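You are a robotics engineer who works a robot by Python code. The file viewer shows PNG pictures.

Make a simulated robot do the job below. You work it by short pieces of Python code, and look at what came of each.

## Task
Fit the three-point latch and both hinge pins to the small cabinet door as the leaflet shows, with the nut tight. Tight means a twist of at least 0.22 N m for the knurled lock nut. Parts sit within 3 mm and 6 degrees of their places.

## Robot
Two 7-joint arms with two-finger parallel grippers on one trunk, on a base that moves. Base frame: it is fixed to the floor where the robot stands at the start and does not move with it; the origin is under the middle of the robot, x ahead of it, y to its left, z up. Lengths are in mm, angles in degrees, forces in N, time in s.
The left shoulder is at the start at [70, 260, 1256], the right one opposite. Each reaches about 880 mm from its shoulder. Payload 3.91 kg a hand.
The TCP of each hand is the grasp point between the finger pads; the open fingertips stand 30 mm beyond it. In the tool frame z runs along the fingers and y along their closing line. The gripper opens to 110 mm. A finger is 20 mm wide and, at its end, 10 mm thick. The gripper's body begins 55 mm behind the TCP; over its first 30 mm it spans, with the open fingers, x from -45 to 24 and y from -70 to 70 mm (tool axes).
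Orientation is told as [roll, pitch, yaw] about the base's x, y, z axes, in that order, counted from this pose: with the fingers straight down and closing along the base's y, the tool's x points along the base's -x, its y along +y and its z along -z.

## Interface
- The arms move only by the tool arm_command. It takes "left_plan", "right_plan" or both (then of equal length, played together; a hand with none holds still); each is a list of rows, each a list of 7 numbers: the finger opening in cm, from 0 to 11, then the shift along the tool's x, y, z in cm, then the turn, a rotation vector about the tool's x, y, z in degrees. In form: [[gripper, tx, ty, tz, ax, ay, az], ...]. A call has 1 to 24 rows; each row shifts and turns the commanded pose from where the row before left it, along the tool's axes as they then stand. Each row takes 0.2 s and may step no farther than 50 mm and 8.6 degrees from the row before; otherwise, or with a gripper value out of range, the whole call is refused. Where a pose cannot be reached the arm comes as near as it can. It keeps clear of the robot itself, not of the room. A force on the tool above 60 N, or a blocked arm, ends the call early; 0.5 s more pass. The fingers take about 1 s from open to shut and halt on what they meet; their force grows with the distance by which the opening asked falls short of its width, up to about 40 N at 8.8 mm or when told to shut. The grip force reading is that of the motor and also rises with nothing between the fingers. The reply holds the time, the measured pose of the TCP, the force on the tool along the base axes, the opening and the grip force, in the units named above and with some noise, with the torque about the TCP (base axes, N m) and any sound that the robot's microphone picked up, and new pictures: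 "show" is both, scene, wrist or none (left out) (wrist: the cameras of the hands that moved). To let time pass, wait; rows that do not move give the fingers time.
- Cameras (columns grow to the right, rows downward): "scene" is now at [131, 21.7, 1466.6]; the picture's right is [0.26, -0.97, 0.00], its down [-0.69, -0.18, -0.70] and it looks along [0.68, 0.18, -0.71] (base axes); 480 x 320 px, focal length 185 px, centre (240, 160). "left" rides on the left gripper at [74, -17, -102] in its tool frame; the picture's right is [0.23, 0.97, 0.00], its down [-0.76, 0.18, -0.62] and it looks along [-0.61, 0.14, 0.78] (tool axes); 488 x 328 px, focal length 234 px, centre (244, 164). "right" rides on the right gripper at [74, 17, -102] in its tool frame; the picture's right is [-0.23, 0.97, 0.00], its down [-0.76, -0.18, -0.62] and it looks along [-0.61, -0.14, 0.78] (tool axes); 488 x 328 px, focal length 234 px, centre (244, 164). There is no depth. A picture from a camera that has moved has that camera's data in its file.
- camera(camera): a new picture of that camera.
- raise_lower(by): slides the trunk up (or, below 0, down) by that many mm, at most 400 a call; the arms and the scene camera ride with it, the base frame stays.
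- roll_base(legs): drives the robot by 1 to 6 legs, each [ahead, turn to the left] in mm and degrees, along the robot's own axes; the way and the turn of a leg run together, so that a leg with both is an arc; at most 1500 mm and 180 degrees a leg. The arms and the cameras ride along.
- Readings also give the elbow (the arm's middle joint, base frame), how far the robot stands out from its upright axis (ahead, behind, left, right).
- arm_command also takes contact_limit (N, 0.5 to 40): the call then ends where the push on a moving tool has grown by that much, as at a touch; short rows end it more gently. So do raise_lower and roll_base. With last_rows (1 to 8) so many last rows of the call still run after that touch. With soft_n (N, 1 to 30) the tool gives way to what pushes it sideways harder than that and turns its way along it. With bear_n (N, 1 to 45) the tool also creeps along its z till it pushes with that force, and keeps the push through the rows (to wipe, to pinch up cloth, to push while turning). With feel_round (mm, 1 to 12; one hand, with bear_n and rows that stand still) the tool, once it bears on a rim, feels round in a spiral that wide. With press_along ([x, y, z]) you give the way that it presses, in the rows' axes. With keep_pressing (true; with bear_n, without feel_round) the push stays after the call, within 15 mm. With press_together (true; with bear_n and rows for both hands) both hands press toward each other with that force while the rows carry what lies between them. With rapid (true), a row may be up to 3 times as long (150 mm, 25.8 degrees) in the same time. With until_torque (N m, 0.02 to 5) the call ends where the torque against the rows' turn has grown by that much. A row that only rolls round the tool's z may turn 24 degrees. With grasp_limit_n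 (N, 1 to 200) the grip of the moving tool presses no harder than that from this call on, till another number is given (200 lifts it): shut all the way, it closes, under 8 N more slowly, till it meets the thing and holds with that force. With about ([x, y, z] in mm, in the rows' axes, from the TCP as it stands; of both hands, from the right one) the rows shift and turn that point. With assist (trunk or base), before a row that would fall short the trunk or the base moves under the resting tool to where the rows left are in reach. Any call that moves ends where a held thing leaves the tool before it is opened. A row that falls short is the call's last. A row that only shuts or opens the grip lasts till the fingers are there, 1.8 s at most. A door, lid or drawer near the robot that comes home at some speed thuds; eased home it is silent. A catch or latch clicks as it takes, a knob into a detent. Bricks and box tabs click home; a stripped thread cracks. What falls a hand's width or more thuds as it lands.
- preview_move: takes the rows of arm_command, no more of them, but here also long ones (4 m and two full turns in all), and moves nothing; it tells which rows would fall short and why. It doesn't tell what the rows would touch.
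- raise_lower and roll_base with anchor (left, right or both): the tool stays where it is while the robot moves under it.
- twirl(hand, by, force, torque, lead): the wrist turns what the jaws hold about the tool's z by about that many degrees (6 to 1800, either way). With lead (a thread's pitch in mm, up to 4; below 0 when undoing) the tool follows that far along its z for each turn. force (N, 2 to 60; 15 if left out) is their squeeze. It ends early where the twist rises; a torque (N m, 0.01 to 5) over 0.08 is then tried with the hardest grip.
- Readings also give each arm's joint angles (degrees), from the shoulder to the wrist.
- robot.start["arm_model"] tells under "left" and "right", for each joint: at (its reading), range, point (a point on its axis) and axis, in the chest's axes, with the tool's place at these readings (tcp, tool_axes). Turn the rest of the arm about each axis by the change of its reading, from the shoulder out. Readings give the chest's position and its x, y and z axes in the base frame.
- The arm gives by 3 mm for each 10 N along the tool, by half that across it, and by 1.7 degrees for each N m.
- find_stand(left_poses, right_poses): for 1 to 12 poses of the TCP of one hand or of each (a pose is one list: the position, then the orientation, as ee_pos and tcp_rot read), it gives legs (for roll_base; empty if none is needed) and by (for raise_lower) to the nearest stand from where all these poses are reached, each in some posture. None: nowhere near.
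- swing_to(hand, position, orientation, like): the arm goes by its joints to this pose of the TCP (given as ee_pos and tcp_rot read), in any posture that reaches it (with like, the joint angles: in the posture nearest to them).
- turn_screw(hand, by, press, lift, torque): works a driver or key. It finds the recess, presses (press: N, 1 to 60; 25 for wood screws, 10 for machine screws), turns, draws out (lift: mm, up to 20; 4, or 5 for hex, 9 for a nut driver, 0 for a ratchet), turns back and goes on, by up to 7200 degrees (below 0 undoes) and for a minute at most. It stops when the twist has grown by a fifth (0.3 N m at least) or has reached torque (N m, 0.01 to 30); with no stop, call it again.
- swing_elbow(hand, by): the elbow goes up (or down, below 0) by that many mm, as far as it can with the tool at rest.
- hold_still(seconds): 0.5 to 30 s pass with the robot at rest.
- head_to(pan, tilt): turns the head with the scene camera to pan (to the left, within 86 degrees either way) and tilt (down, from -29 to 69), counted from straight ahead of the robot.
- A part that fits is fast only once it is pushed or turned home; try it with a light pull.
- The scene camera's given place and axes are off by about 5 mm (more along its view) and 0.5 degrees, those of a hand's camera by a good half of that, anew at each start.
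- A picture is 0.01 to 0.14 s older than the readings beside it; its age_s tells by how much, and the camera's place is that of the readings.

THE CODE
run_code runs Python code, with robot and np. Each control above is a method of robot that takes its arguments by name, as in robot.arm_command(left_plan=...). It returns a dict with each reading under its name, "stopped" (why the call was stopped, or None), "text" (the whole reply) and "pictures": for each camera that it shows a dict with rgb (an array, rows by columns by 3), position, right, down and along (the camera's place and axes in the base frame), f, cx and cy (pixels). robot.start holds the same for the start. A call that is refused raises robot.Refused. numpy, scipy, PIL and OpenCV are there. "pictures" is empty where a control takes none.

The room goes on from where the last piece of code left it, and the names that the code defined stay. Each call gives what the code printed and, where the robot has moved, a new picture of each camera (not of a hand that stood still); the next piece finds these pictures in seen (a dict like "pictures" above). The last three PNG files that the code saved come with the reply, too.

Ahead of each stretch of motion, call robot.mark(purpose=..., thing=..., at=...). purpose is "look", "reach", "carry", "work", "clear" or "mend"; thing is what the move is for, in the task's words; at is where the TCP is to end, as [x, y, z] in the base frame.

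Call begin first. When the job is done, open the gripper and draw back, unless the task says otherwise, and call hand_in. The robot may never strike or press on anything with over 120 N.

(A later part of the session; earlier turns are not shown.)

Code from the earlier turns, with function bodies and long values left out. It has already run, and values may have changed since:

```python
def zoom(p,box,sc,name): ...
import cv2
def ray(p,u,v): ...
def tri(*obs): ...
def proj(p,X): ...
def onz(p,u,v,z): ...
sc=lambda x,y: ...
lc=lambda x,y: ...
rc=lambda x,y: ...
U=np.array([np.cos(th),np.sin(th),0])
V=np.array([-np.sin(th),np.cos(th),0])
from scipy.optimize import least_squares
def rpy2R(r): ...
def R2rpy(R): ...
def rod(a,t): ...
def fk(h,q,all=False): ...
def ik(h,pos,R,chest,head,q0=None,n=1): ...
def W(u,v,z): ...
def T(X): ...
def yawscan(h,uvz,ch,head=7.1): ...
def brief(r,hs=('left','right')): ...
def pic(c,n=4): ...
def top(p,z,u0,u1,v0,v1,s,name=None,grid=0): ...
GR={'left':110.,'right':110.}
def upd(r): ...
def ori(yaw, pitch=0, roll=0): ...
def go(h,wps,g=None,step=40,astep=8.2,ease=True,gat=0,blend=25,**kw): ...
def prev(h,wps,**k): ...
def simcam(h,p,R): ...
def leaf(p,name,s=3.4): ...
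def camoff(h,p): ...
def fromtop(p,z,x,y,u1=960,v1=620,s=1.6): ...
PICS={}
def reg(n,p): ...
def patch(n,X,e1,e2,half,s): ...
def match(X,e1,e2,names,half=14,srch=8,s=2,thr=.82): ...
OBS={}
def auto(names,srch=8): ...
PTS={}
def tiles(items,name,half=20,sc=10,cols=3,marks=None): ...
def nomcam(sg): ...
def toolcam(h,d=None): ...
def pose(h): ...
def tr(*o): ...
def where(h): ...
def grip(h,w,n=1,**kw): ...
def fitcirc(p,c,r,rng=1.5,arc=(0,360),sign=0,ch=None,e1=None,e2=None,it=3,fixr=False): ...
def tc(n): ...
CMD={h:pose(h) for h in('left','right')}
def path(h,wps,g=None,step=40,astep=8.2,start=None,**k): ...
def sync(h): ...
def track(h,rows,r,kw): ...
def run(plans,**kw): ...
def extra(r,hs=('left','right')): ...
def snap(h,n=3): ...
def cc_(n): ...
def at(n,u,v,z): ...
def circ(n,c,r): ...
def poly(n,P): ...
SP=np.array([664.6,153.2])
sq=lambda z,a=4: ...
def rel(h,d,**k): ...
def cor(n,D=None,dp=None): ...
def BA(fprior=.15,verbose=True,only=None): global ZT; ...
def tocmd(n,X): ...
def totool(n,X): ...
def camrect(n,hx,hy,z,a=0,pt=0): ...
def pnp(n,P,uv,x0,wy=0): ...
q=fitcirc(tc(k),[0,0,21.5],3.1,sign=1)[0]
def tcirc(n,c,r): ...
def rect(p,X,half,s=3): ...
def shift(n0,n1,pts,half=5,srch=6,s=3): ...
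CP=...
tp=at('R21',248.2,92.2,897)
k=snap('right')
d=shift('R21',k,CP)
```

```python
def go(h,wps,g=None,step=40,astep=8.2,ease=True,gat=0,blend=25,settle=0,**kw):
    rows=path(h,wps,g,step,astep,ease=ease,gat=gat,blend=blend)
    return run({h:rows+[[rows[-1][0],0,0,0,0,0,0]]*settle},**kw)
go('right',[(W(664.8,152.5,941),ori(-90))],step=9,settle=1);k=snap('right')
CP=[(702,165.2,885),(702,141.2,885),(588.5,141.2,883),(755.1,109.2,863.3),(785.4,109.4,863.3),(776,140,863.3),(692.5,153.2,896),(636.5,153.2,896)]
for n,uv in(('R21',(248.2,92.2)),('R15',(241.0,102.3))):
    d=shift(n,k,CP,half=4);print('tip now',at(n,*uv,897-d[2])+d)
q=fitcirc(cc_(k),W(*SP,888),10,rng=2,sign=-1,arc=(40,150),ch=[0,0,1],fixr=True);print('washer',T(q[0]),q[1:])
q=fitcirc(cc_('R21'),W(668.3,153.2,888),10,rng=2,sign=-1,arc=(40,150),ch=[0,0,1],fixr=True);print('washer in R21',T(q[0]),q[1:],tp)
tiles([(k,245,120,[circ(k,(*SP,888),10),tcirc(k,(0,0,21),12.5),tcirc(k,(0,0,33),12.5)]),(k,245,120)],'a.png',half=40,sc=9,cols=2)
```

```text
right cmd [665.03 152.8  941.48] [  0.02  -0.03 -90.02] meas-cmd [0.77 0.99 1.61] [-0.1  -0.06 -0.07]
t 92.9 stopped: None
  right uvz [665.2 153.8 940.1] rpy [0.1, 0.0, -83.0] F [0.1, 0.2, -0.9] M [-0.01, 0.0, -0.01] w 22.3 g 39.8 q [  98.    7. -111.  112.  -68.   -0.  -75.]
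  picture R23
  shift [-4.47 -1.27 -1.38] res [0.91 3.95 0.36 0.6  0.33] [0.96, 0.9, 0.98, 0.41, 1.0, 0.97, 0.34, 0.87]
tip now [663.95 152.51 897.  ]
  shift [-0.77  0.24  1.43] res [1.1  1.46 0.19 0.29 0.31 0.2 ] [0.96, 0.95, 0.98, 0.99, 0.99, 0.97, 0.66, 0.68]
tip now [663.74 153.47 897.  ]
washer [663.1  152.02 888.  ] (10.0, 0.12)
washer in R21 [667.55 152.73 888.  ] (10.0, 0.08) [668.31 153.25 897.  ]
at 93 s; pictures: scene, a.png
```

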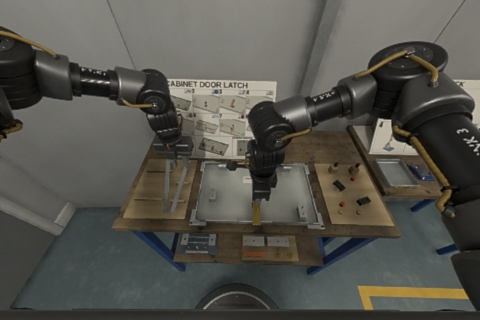

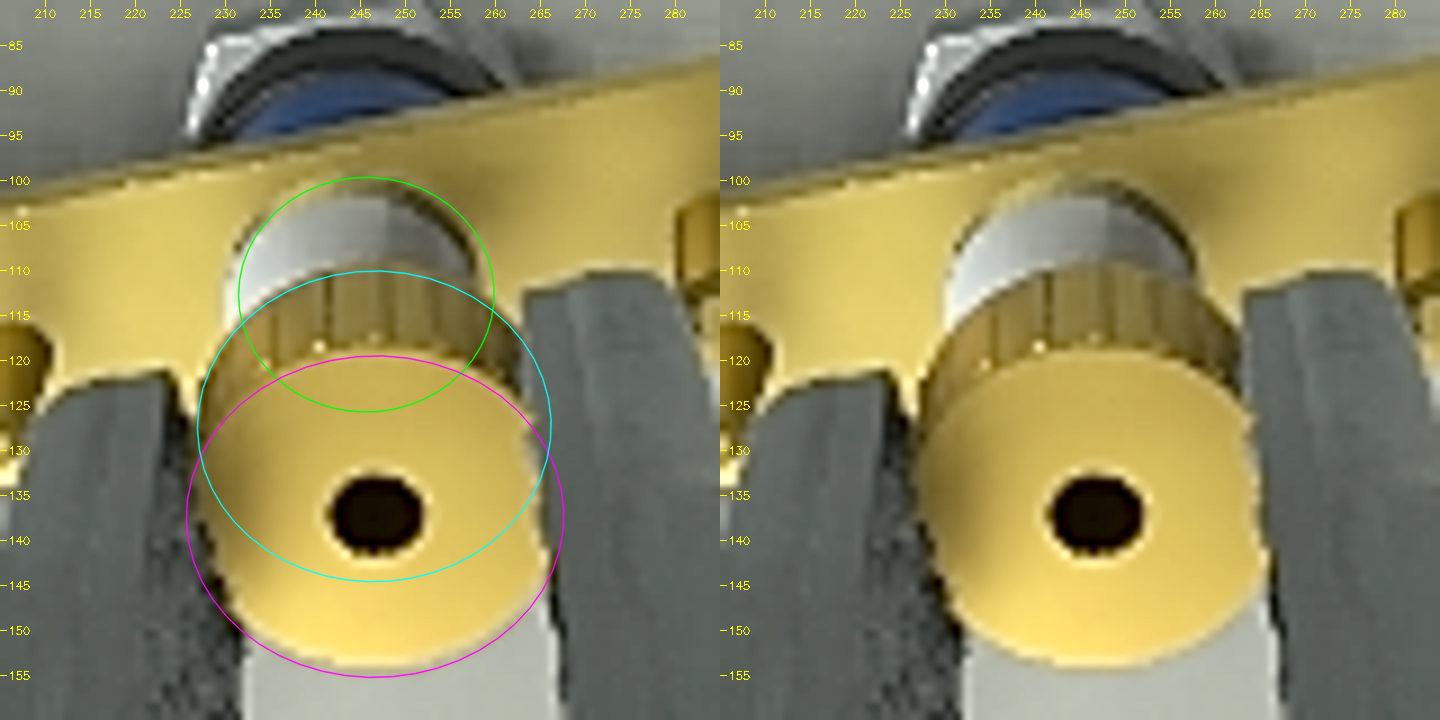

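```python
rel('right',(-1.35,-.25,-.8),ease=False)
r=run({'right':[[0,0,0,0,0,0,0]]*6},bear_n=5);k=snap('right')
for n,uv in(('R21',(248.2,92.2)),('R15',(241.0,102.3))):
    d=shift(n,k,CP,half=4);print('tip now',at(n,*uv,897-d[2])+d)
print(fitcirc(tc(k),[0,0,21.5],3.1,sign=1))
tiles([(k,245,120,[circ(k,(*SP,888),10),tcirc(k,(0,0,21),12.5),tcirc(k,(0,0,33),12.5)]),(k,245,120)],'a.png',half=40,sc=9,cols=2)
kl=snap('left');tiles([(kl,435,228)],'b.png',half=45,sc=8,cols=1)
```

```text
right cmd [663.22 152.35 940.84] [ -0.     0.   -90.01] meas-cmd [-1.54 -0.67  0.53] [0.11 0.06 0.04]
t 93.4 stopped: None
  right uvz [663.5 152.9 939.3] rpy [0.0, 0.0, -82.9] F [0.2, -0.4, -1.6] M [0.01, -0.06, -0.01] w 22.3 g 39.6 q [  98.    7. -111.  113.  -68.   -0.  -75.]
   right cmd [662.36 152.05 941.11] [ -0.02   0.07 -90.02] meas-cmd [-0.86 -0.29  0.27] [ 0.07  0.02 -0.01]
t 94.8 stopped: None
  right uvz [663.6 153.1 939.2] rpy [0.1, 0.0, -83.0] F [-1.1, 0.0, 2.7] M [-0.02, -0.01, -0.01] w 22.3 g 40.4 q [  98.    7. -111.  112.  -68.   -0.  -75.]
   > right_mean force: [-0.36, -0.63, 4.23]
  picture R24
  shift [-4.06 -2.4  -2.83] res [1.06 4.06 1.66] [0.96, 0.89, 0.99, 0.47, 0.99, 0.97, 0.42, 0.79]
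tip now [664.47 151.94 897.  ]
  shift [-1.49  0.8   1.66] res [1.11 1.34 0.14 0.35 0.4  0.24] [0.97, 0.97, 0.98, 0.99, 0.99, 0.96, 0.63, 0.51]
tip now [662.99 153.93 897.  ]
(array([ 0.31,  0.23, 21.5 ]), 3.2, 0.05)
  picture L11
at 95 s; pictures: scene, a.png, b.png
```

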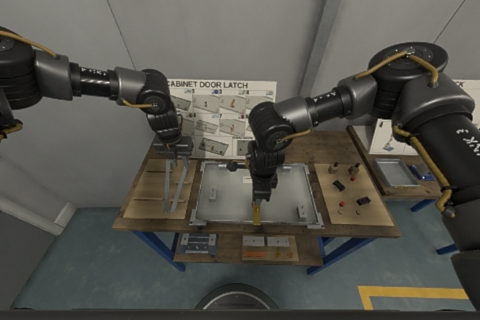

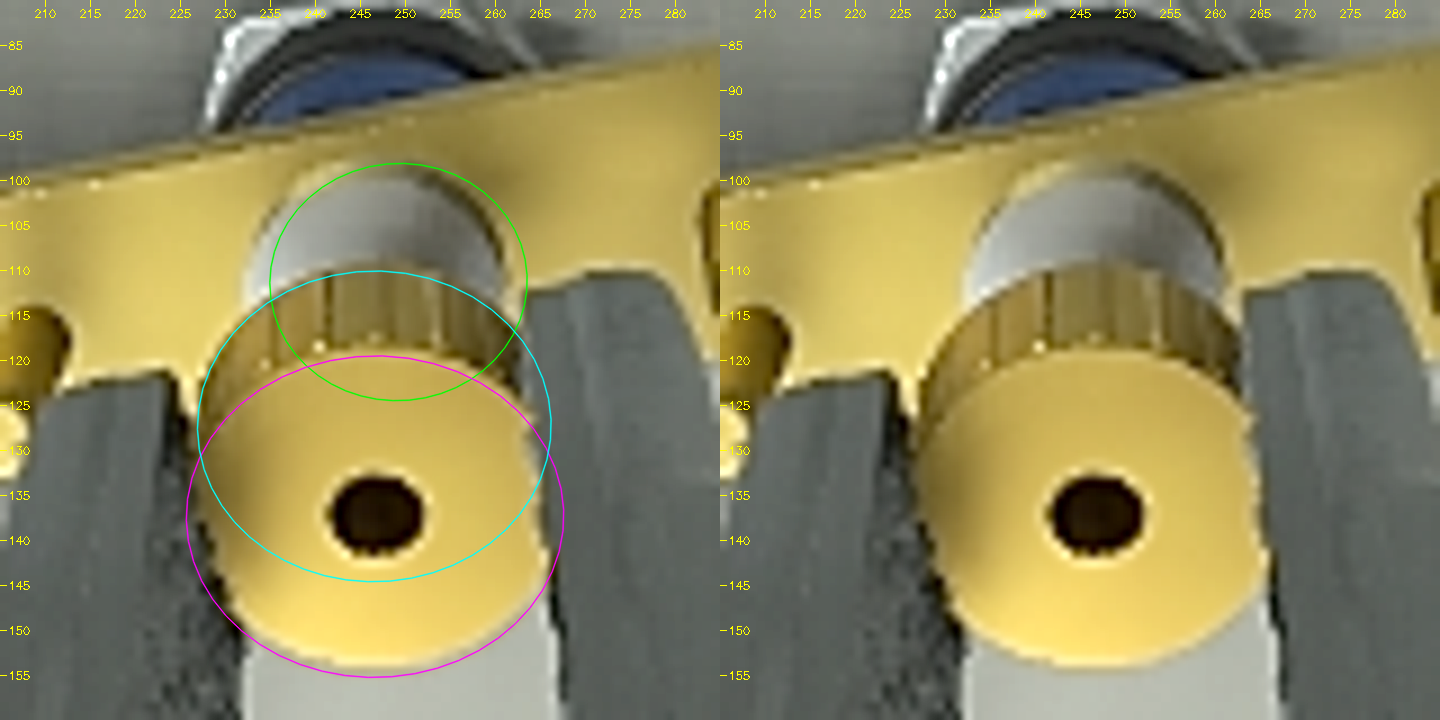

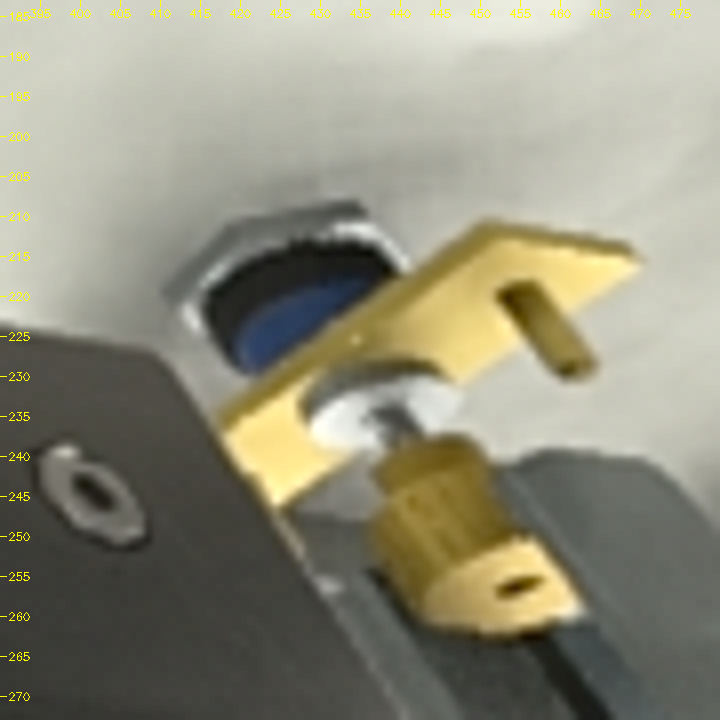

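```python
L=[(n,*proj(cor(n),W(*q))) for q in[(698,153.2,890),(636.5,153.2,892)] for n in('R24','R21','R18','L9')]
tiles(L,'a.png',half=24,sc=8,cols=4)
tiles([('L11',447,236),('L10',447,236)],'b.png',half=30,sc=12,cols=2)
```

```text
at 95 s; pictures: a.png, b.png
```

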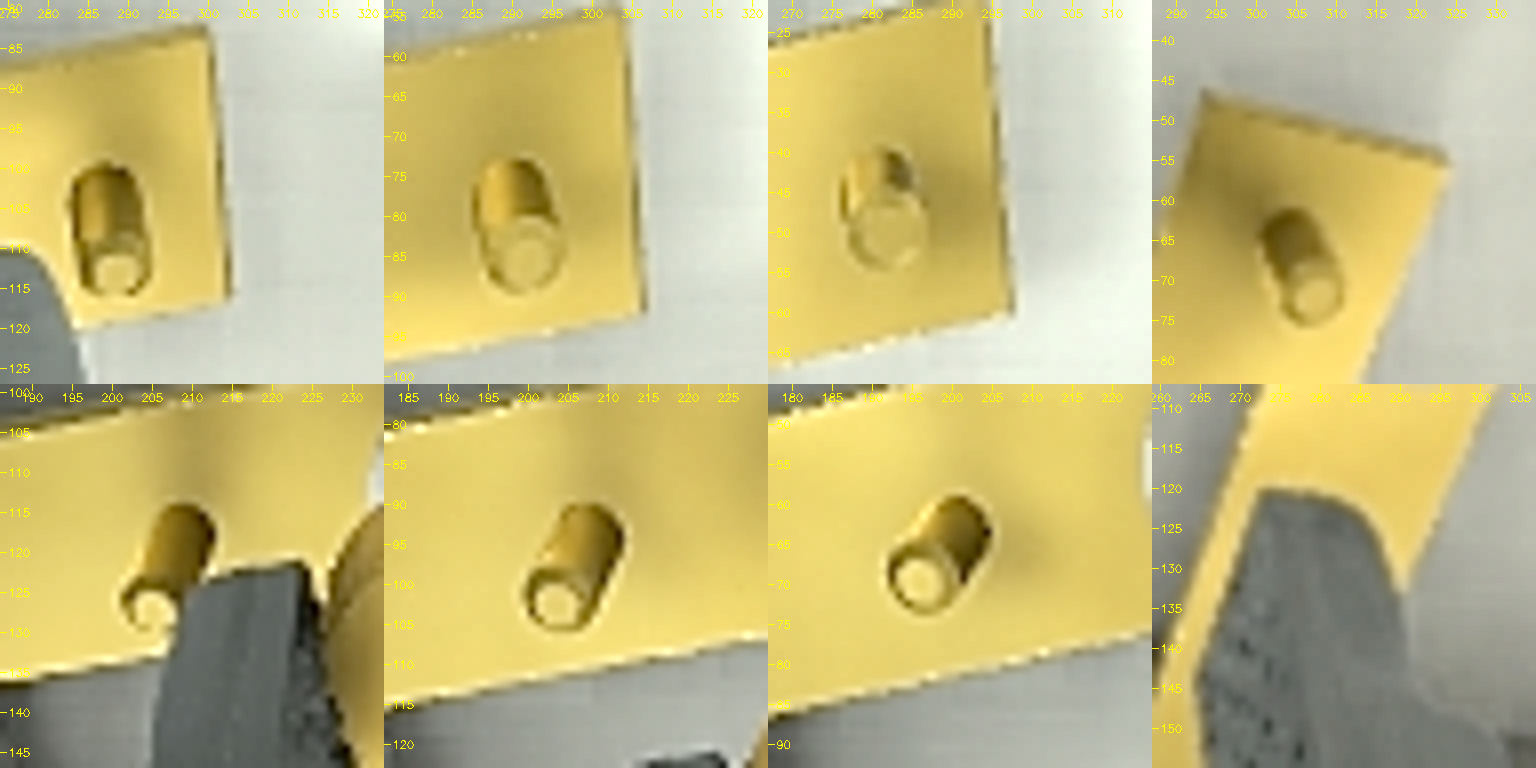

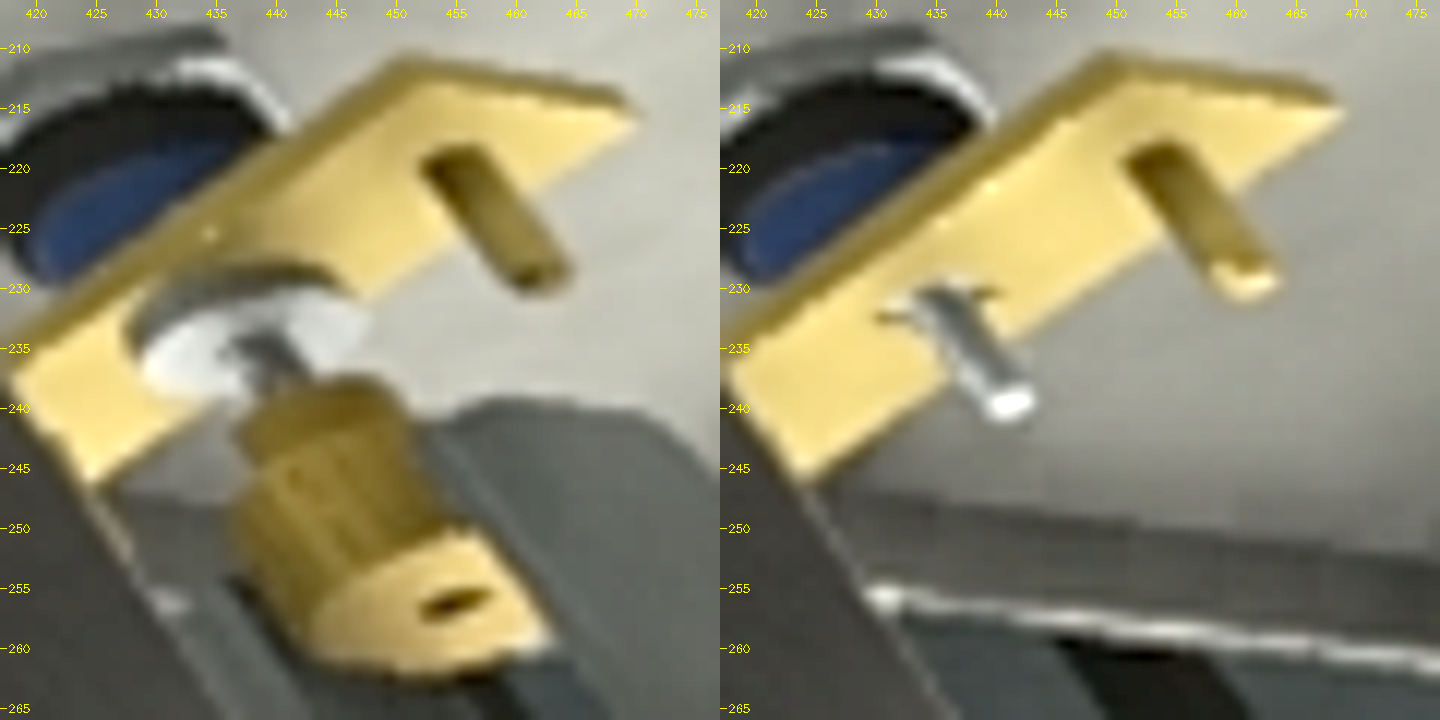

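```python
OBS['pinF']=[('R24',288.6,112.6),('R21',291.6,85.7),('R18',282.1,50.3),('L9',307.1,72.1),('L10',460.9,229.3),('L11',461.9,229.2)]
OBS['pinN']=[('R24',205,127.2),('R21',203.6,102.5),('R18',196.1,69.3)]
OBS['pcFR']=[('R24',302.9,116.5),('R21',306.9,92.3),('R18',297.9,60.2),('L9',324.2,55.8),('L10',469.3,215.6),('L11',470.3,215.5)]
OBS['sptip']+=[('R21',248.2,92.2),('R18',240,58.3),('L9',292.7,103.7),('L10',441.1,239.6),('R15',241,102.3),('L11',442.1,239.5),('R9',246.7,136.2),('L5',282.9,101)]
OBS['pnut']=[('R24',246.8,137.1),('L11',454.8,256.3)]
OBS['scrNL'].append(('L9',160/3,347/3));OBS['scrNR'].append(('L9',1296/3,564/3))
OBS['scrFL']=[('L10',1048/3,69/3),('L1',488-168-808/4,328-80-735/4)]
OBS['rodAH']=[('L10',772/3,104/3),('L1',488-168-643/4,328-80-735/4)]
OBS['knLo']=[('L10',1248.5/3,279/3),('L1',488-168-1053/4,328-80-875/4)]
def addlabel(names):
    for i,q in enumerate([(755.1,109.2),(785.4,109.4),(776,128),(776,145),(765,148),(776,165),(776,185)]):
        o=match(W(*q,863.3),U,V,names,half=6,srch=6,s=3,thr=.9)
        if o:OBS['x_lbl%d'%i]=o
addlabel(['R4','R8','R9','R10','R11','R12','R15','R16','R17','R18','R21','R22','R23','R24','L10','L11'])
BA(only=('p','sp','x_','kn','rod','scr'))
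```

```text
scene [ 1.88 -2.89  0.18  0.3   0.19 -0.2   0.  ] sd [4.4  4.32 5.13 0.39 0.38 0.5  0.27]
left [ 1.11  0.07 -2.46 -0.38  0.09  0.07 -0.13] sd [0.23 0.27 0.38 0.09 0.07 0.06 0.13]
right [-0.99 -2.17  3.86 -0.   -0.24 -0.06  0.09] sd [0.18 0.22 0.34 0.08 0.06 0.05 0.12]
ZT 860.55 0.47 npts 184 {'L0': (17, 0.26), 'L1': (39, 0.09), 'L10': (7, 0.06), 'L11': (5, 0.16), 'L2': (34, 0.15), 'L3': (10, 0.18), 'L5': (1, 0.14), 'L9': (5, 0.27), 'R0': (13, 0.27), 'R1': (108, 0.09), 'R10': (9, 0.06), 'R11': (8, 0.16), 'R12': (6, 0.1), 'R13': (2, 0.1), 'R15': (7, 0.08), 'R16': (7, 0.07), 'R17': (7, 0.04), 'R18': (9, 0.14), 'R2': (88, 0.08), 'R21': (10, 0.1), 'R22': (7, 0.07), 'R23': (7, 0.05), 'R24': (11, 0.07), 'R4': (36, 0.12), 'R5': (36, 0.1), 'R6': (34, 0.09), 'R7': (25, 0.19), 'R8': (12, 0.1), 'R9': (10, 0.08), 'S1': (1, 0.05)}
scrNR [593.49 -53.16 874.2 ] [0.31 0.17 0.2  0.22 0.32 0.05 0.27]
scrFR [847.65 -51.71 873.97] [0.23 0.38]
sptip [664.56 153.52 896.73] [0.36 0.63 0.9  0.32 0.1  0.24 0.34 0.16 0.08 0.29 0.29 0.14]
knR [815.79  45.1  886.7 ] [0.16 0.19]
rodBH [632.26 454.3  871.66] [0.18 0.29 0.11]
scrNL [592.   360.9  871.38] [0.17 0.27 0.45 0.4 ]
rodBFL [830.83 504.15 882.46] [0.07 0.06]
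rodBFR [833.48 491.61 885.18] [0.14 0.19]
pinF [691.36 153.1  900.75] [0.16 0.14 0.05 0.12 0.27 0.29]
pinN [635.09 154.28 898.89] [0.06 0.09 0.02]
pcFR [702.14 141.23 888.21] [0.14 0.26 0.04 0.24 0.03 0.09]
pnut [663.4  151.29 917.26] [0.02 0.02]
scrFL [845.96 361.63 872.2 ] [0.04 0.09]
rodAH [827.4  422.04 881.9 ] [0.01 0.05]
knLo [815.35 294.71 885.15] [0.06 0.11]
x_lbl0 [753.48 111.1  863.63] [0.13 0.02 0.08 0.09 0.08 0.04 0.07 0.04 0.08 0.09 0.05 0.08 0.3  0.21]
x_lbl1 [783.81 110.97 863.33] [0.14 0.09 0.04 0.04 0.12 0.08 0.01 0.11 0.06 0.28 0.1  0.05 0.2  0.07]
x_lbl2 [774.47 129.32 863.12] [0.1  0.03 0.04 0.06 0.02 0.04 0.05 0.07 0.07 0.11 0.03 0.15 0.15 0.13]
x_lbl3 [774.86 145.93 862.73] [0.17 0.06 0.07 0.11 0.11 0.11 0.09 0.11 0.04 0.07 0.01 0.12 0.08]
x_lbl4 [763.53 149.05 863.09] [0.2  0.01 0.04 0.06 0.1  0.11 0.04 0.15 0.08 0.06 0.09 0.06 0.14]
x_lbl5 [774.85 165.75 862.65] [0.06 0.06 0.06 0.03 0.07 0.03 0.03 0.04 0.03 0.04]
x_lbl6 [774.61 185.68 862.87] [0.17 0.06 0.02 0.07 0.07 0.11 0.08 0.1  0.16 0.14]
at 95 s; pictures: none, as the robot has not moved
```

```python
for n in('R16','R17','R21','R22','R23','R24'):print(n,totool(n,PTS['sptip']),T(tocmd(n,PTS['sptip'])),T(PICS[n]['cmd'][0]),T(PICS[n]['tcp'][0]))
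print(totool('R24',PTS['pnut']))
def wcirc(n,X,r,e1=U,e2=V):
    a=np.linspace(0,2*np.pi,49);return proj(cor(n),np.array(X)+r*(np.cos(a)[:,None]*e1+np.sin(a)[:,None]*e2))
X=PTS['sptip'];N=PTS['pnut']
tiles([('L11',447,243,[wcirc('L11',X,7.5),wcirc('L11',X+[0,0,21],12.5),wcirc('L11',X-[0,0,7],10)]),('L11',447,243,[wcirc('L11',N-[0,0,20],7.5),wcirc('L11',N,12.5),wcirc('L11',N-[0,0,12],12.5)])],'b.png',half=24,sc=15,cols=2)
N=PTS['nut'];tiles([(n,*proj(cor(n),N-[0,0,8]),[wcirc(n,N-[0,0,21],7.5),wcirc(n,N,12.5),wcirc(n,N-[0,0,12],12.5)]) for n in('R4','R6')],'a.png',half=24,sc=15,cols=2)
```

```text
R16 [ 0.62  0.18 32.28] [664.76 153.02 896.16] [664.59 152.4  928.44] [664.45 153.34 928.77]
R17 [ 1.3   0.47 21.01] [664.99 152.98 897.7 ] [664.53 151.7  918.71] [664.26 151.09 918.71]
R21 [17.25  5.16 47.3 ] [668.42 153.44 897.46] [663.24 136.18 944.75] [660.08 136.13 944.17]
R22 [ 0.15 -3.61 46.14] [664.54 152.83 896.08] [668.17 152.69 942.22] [667.84 152.1  942.72]
R23 [-0.16 -0.95 45.3 ] [664.09 152.61 896.18] [665.03 152.8  941.48] [665.57 153.49 942.61]
R24 [ 1.24  1.03 44.56] [663.37 153.34 896.55] [662.36 152.05 941.11] [662.36 152.05 941.11]
[-0.97 -0.1  24.03]
at 95 s; pictures: b.png, a.png
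```

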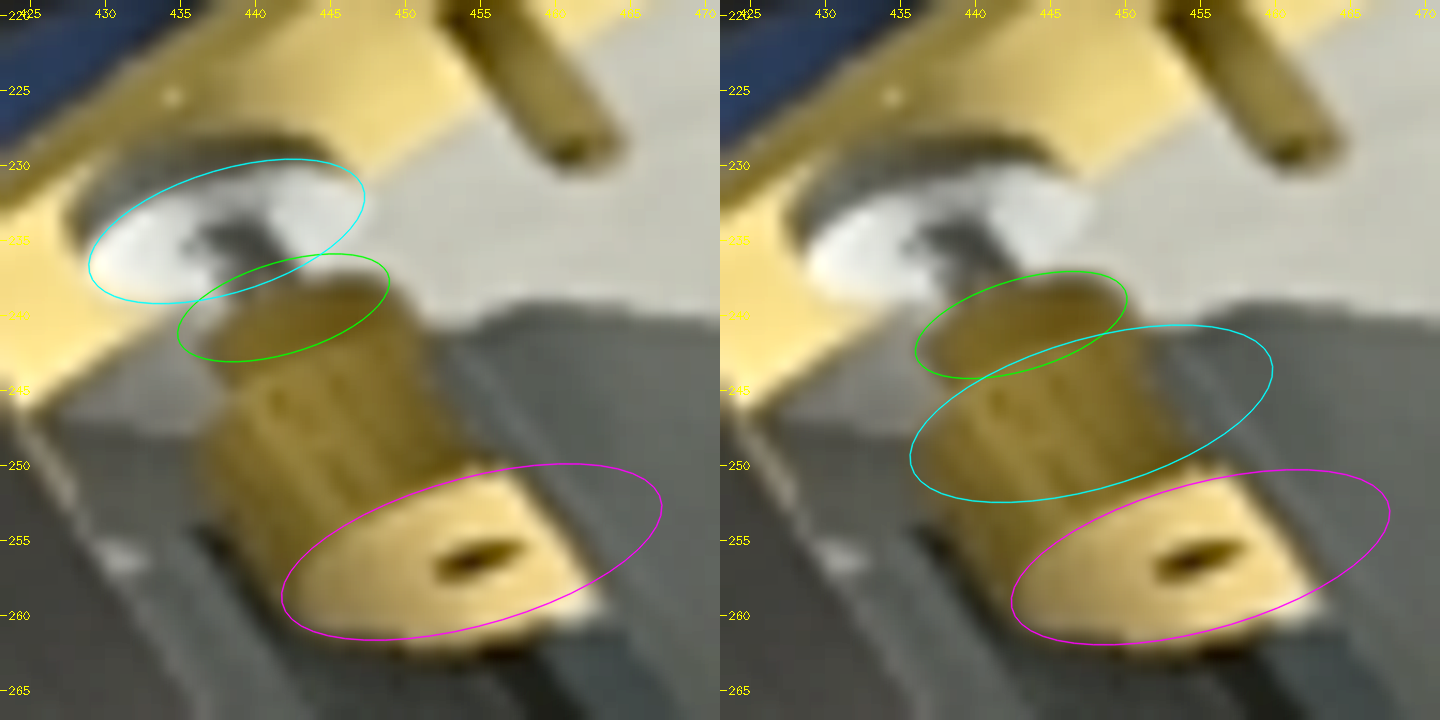

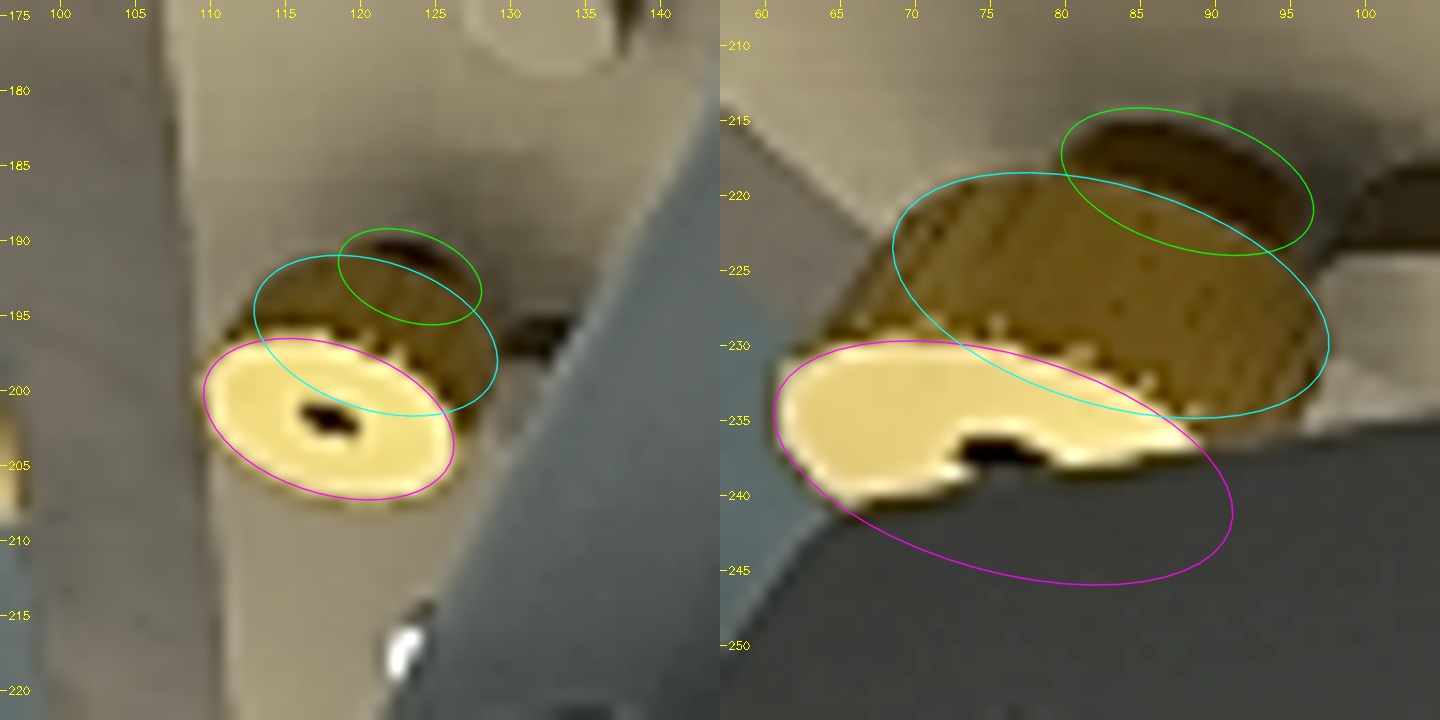

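```python
def loc(k,ref,half=5):
    # relocate picture k against the fitted picture ref by patches; returns offset (bench axes) of world -> commanded frame of k
    a,b=cor(ref),cc_(k);P=[];Q=[];s=3;srch=6
    for key in LOCK:
        X=PTS[key];ok=all(6<proj(c,X)[0]<482 and 6<proj(c,X)[1]<215 for c in(a,b))
        if not ok:continue
        hf=3 if key.startswith('pin') else half
        c=cv2.matchTemplate(rect(b,X,hf+srch),rect(a,X,hf),cv2.TM_CCOEFF_NORMED);y,x=np.unravel_index(c.argmax(),c.shape)
        if c.max()<.85 or min(x,y)==0 or max(x,y)==c.shape[0]-1:continue
        dx=.5*(c[y,x-1]-c[y,x+1])/(c[y,x-1]-2*c[y,x]+c[y,x+1]);dy=.5*(c[y-1,x]-c[y+1,x])/(c[y-1,x]-2*c[y,x]+c[y+1,x])
        P.append(X);Q.append(proj(b,X+U*((x+dx)/s-srch)+V*((y+dy)/s-srch)))
    P=np.array(P);r=least_squares(lambda d:np.r_[(proj(b,P+W(*d))-Q).ravel(),d[2]*.05],np.zeros(3),loss='soft_l1',f_scale=.2)
    print('  loc',r.x,'res',np.linalg.norm(r.fun[:-1].reshape(-1,2),axis=1));return r.x
LOCK=['pinF','pinN','pcFR']+['x_lbl%d'%i for i in range(7)]
r=run({'right':[[0,.04,.026,0,0,0,0]]*4+[[0,0,0,0,0,0,0]]*4},bear_n=3);k=snap('right')
d=loc(k,'R24');print('tip - tcp',T(PTS['sptip'])+d-T(CMD['right'][0]))
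kl=snap('left');N=PTS['pnut']
tiles([(n,447,243,[wcirc('L11',X,7),wcirc('L11',X+[0,0,20],12.5),wcirc('L11',X-[0,0,7],10)]) for n in(kl,'L11')],'b.png',half=24,sc=15,cols=2)
```

```text
right cmd [665.42 153.99 938.45] [  0.05  -0.05 -90.07] meas-cmd [ 2.02  0.34 -2.66] [-0.13 -0.07 -0.04]
t 96.7 stopped: None
  right uvz [665.8 152.7 936.8] rpy [0.0, 0.0, -82.9] F [-0.6, -1.0, 2.6] M [0.0, 0.05, -0.02] w 22.3 g 39.6 q [  97.    7. -112.  112.  -68.   -1.  -75.]
   > right_mean force: [-0.4, 0.29, -0.05]
  picture R25
  loc [ 0.9  -0.53  0.72] res [0.21 0.19 0.17 0.09 0.1  0.09 0.03 0.12 0.03 0.06]
tip - tcp [  0.04  -1.01 -41.  ]
  picture L12
at 97 s; pictures: scene, right, b.png
```

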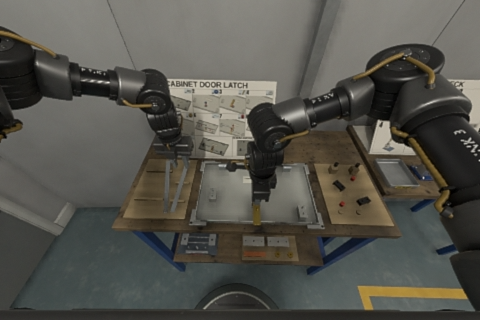

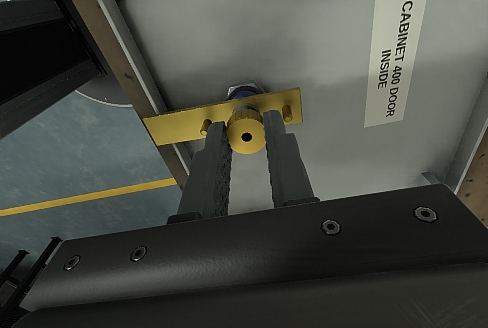

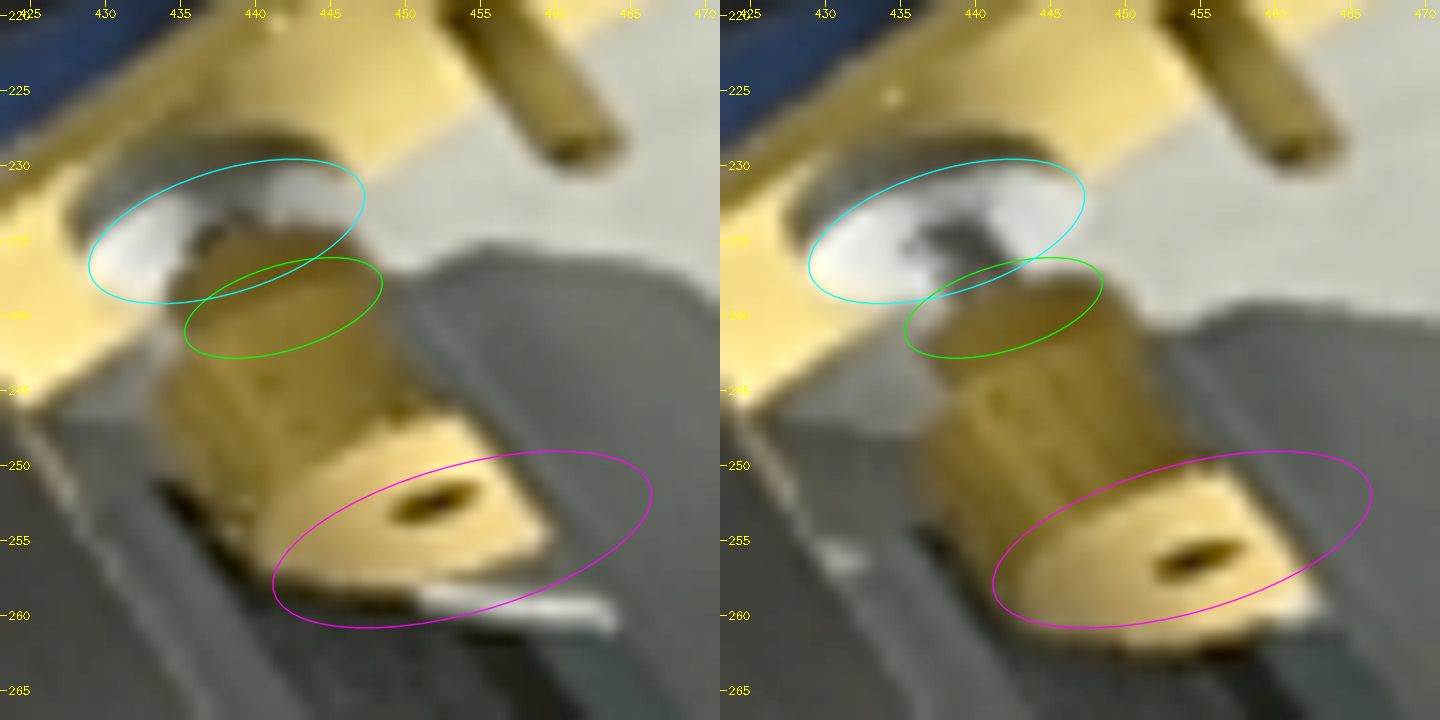

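```python
robot.mark(purpose='work',thing='knurled lock nut',at=W(SP[0],SP[1],933).tolist())
try: r=run({'right':[[0,0,0,0,0,0,18]]*10},bear_n=4,about=[-.85,0,0],until_torque=.15)
except robot.Refused as e:
    print(e);r=run({'right':[[0,0,0,0,0,0,180/22]]*22},bear_n=4,about=[-.85,0,0])
k=snap('right');kl=snap('left')
tiles([(n,447,243,[wcirc('L11',X,7),wcirc('L11',X+[0,0,20],12.5),wcirc('L11',X-[0,0,7],10)]) for n in(kl,'L12')],'b.png',half=24,sc=15,cols=2)
```

```text
right cmd [663.75 155.14 937.95] [-0.1  -0.09 90.23] meas-cmd [-1.67  1.15 -0.5 ] [ 0.15 -0.04  0.29]
t 99.2 stopped: None
  right uvz [665.8 152.5 936.3] rpy [0.0, -0.2, 97.3] F [0.3, 0.3, 3.2] M [-0.04, -0.02, 0.06] w 22.3 g 40.3 q [ 87.  10. -97. 110. -84.  -5. 102.]
  picture R26
  picture L13
at 99 s; pictures: scene, right, b.png
```

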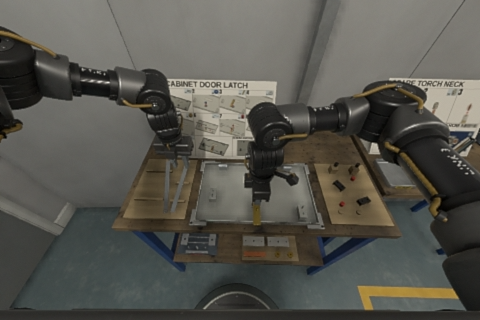

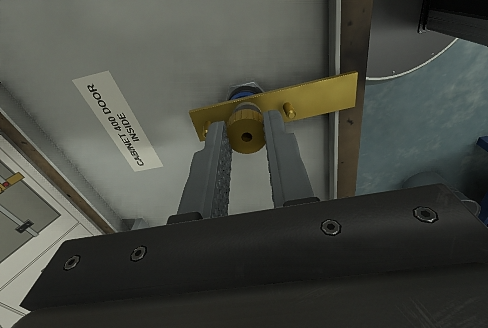

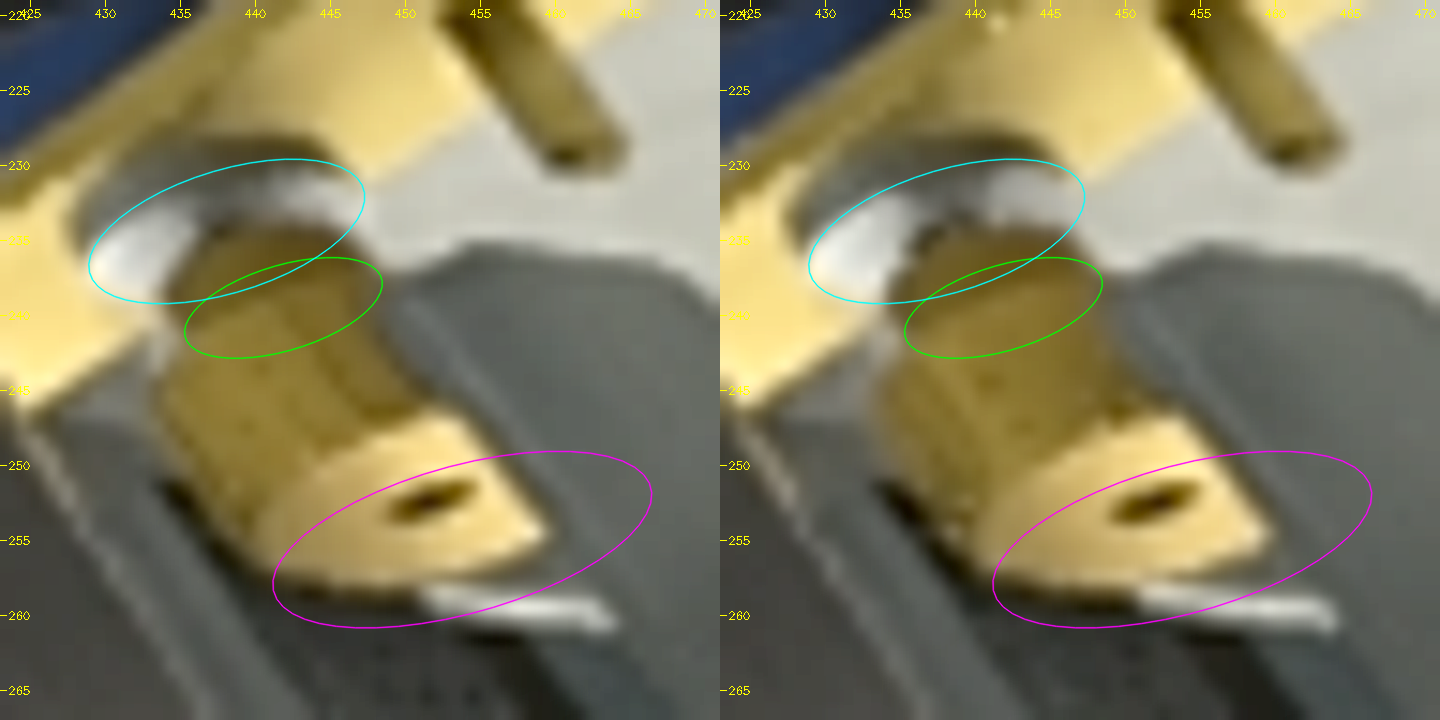

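```python
r=upd(robot.twirl(hand='right',by=720,force=15,torque=.35,lead=1.0));brief(r,['right']);extra(r);sync('right');GR['right']=r['right_grip_width'];where('right')
k=snap('right');kl=snap('left')
tiles([(n,447,243,[wcirc('L11',X,7),wcirc('L11',X+[0,0,20],12.5),wcirc('L11',X-[0,0,7],10)]) for n in(kl,'L13')],'b.png',half=24,sc=15,cols=2)
```

```text
t 133.1 stopped: None
  right uvz [666.1 153.1 934.3] rpy [-0.3, 0.3, 96.9] F [-0.3, -0.4, -0.3] M [0.01, -0.03, 0.0] w 35.8 g 0.1 q [ 87.   9. -97. 110. -85.  -6. 102.]
   > left_mean force: [0.04, -0.34, -0.03]
   > right_mean force: [-0.26, -0.26, 0.13]
   > fingers rolled: 720.0
   > strokes: 5
  exact right [664.78 154.81 936.72] [-0.33  0.3  89.8 ]
  picture R27
  picture L14
at 133 s; pictures: scene, right, b.png
```

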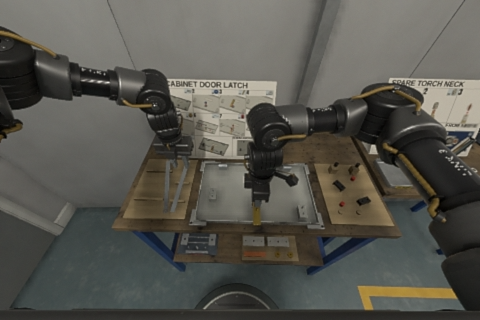

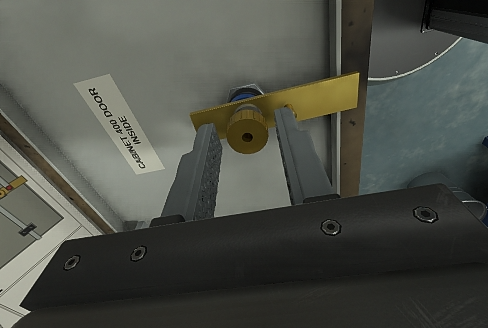

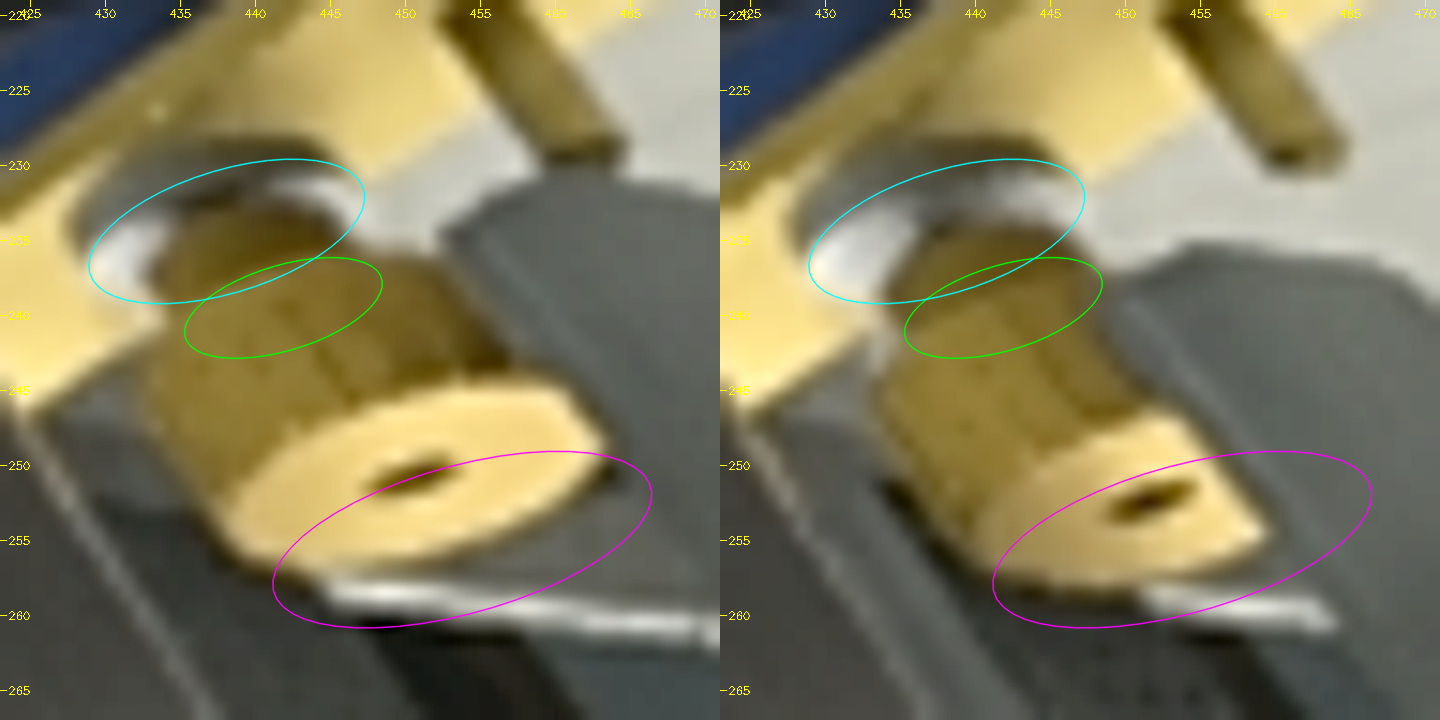

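```python
r=upd(robot.twirl(hand='right',by=1440,force=15,torque=.35,lead=1.0));brief(r,['right']);extra(r);sync('right');GR['right']=r['right_grip_width'];where('right')
k=snap('right');kl=snap('left')
tiles([(n,447,238,[wcirc('L11',X,7),wcirc('L11',X+[0,0,20],12.5),wcirc('L11',X-[0,0,7],10)]) for n in(kl,'L14')],'b.png',half=30,sc=12,cols=2)
```

```text
t 179.2 stopped: the twist at the wrist rose to the torque asked for
  right uvz [667.  153.7 930.4] rpy [-0.1, 0.3, -173.6] F [0.3, 0.3, 0.0] M [0.01, 0.01, -0.01] w 36.3 g 0.1 q [  89.    9. -100.  110.  -81.   -5.   13.]
   > left_mean force: [0.1, -0.17, 0.21]
   > right_mean force: [-0.07, 0.16, 0.48]
   > fingers rolled: 810.0
   > strokes: 7
  exact right [666.2  154.22 934.56] [ -0.01   0.11 179.31]
  picture R28
  picture L15
at 179 s; pictures: scene, right, b.png
```

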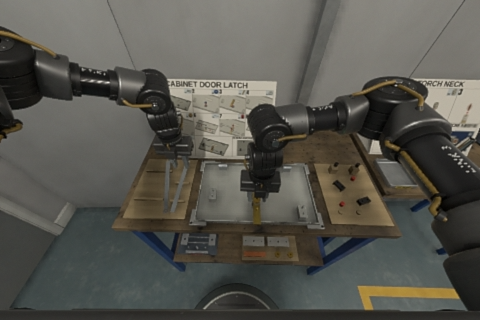

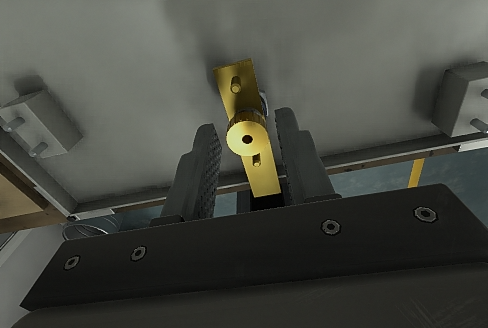

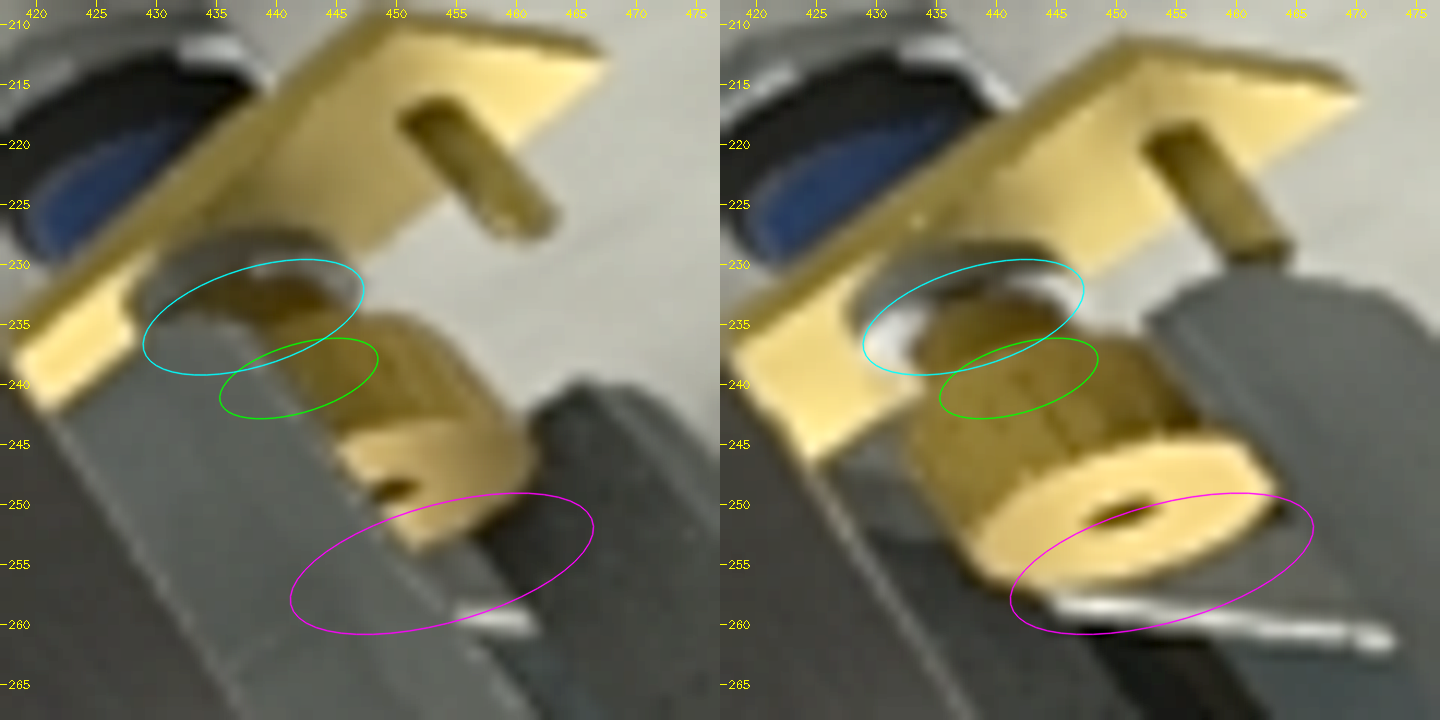

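```python
robot.mark(purpose='clear',thing='knurled lock nut',at=W(668,110,975).tolist())
CMD['right']=(CMD['right'][0]-[0,0,1.0],CMD['right'][1])
go('right',[(W(666,154,962),None),(W(668,105,978),ori(-165))],blend=12);k=snap('right')
zoom(PICS[k],(0,0,488,240),3,'a.png');zoom(PICS['R28'],(0,0,488,240),3,'b.png')
```

```text
right cmd [667.83 105.23 977.49] [  -0.05    0.04 -164.94] meas-cmd [-0.56  0.75 -1.71] [ 0.19 -0.07  0.19]
t 180.5 stopped: None
  right uvz [669.3 105.8 973.9] rpy [-0.1, 0.2, -157.6] F [-0.2, -0.5, 0.0] M [0.03, 0.0, 0.02] w 36.3 g 0.1 q [ 102.   15. -110.  119.  -70.    2.   -2.]
  picture R29
at 181 s; pictures: scene, right, a.png, b.png
```

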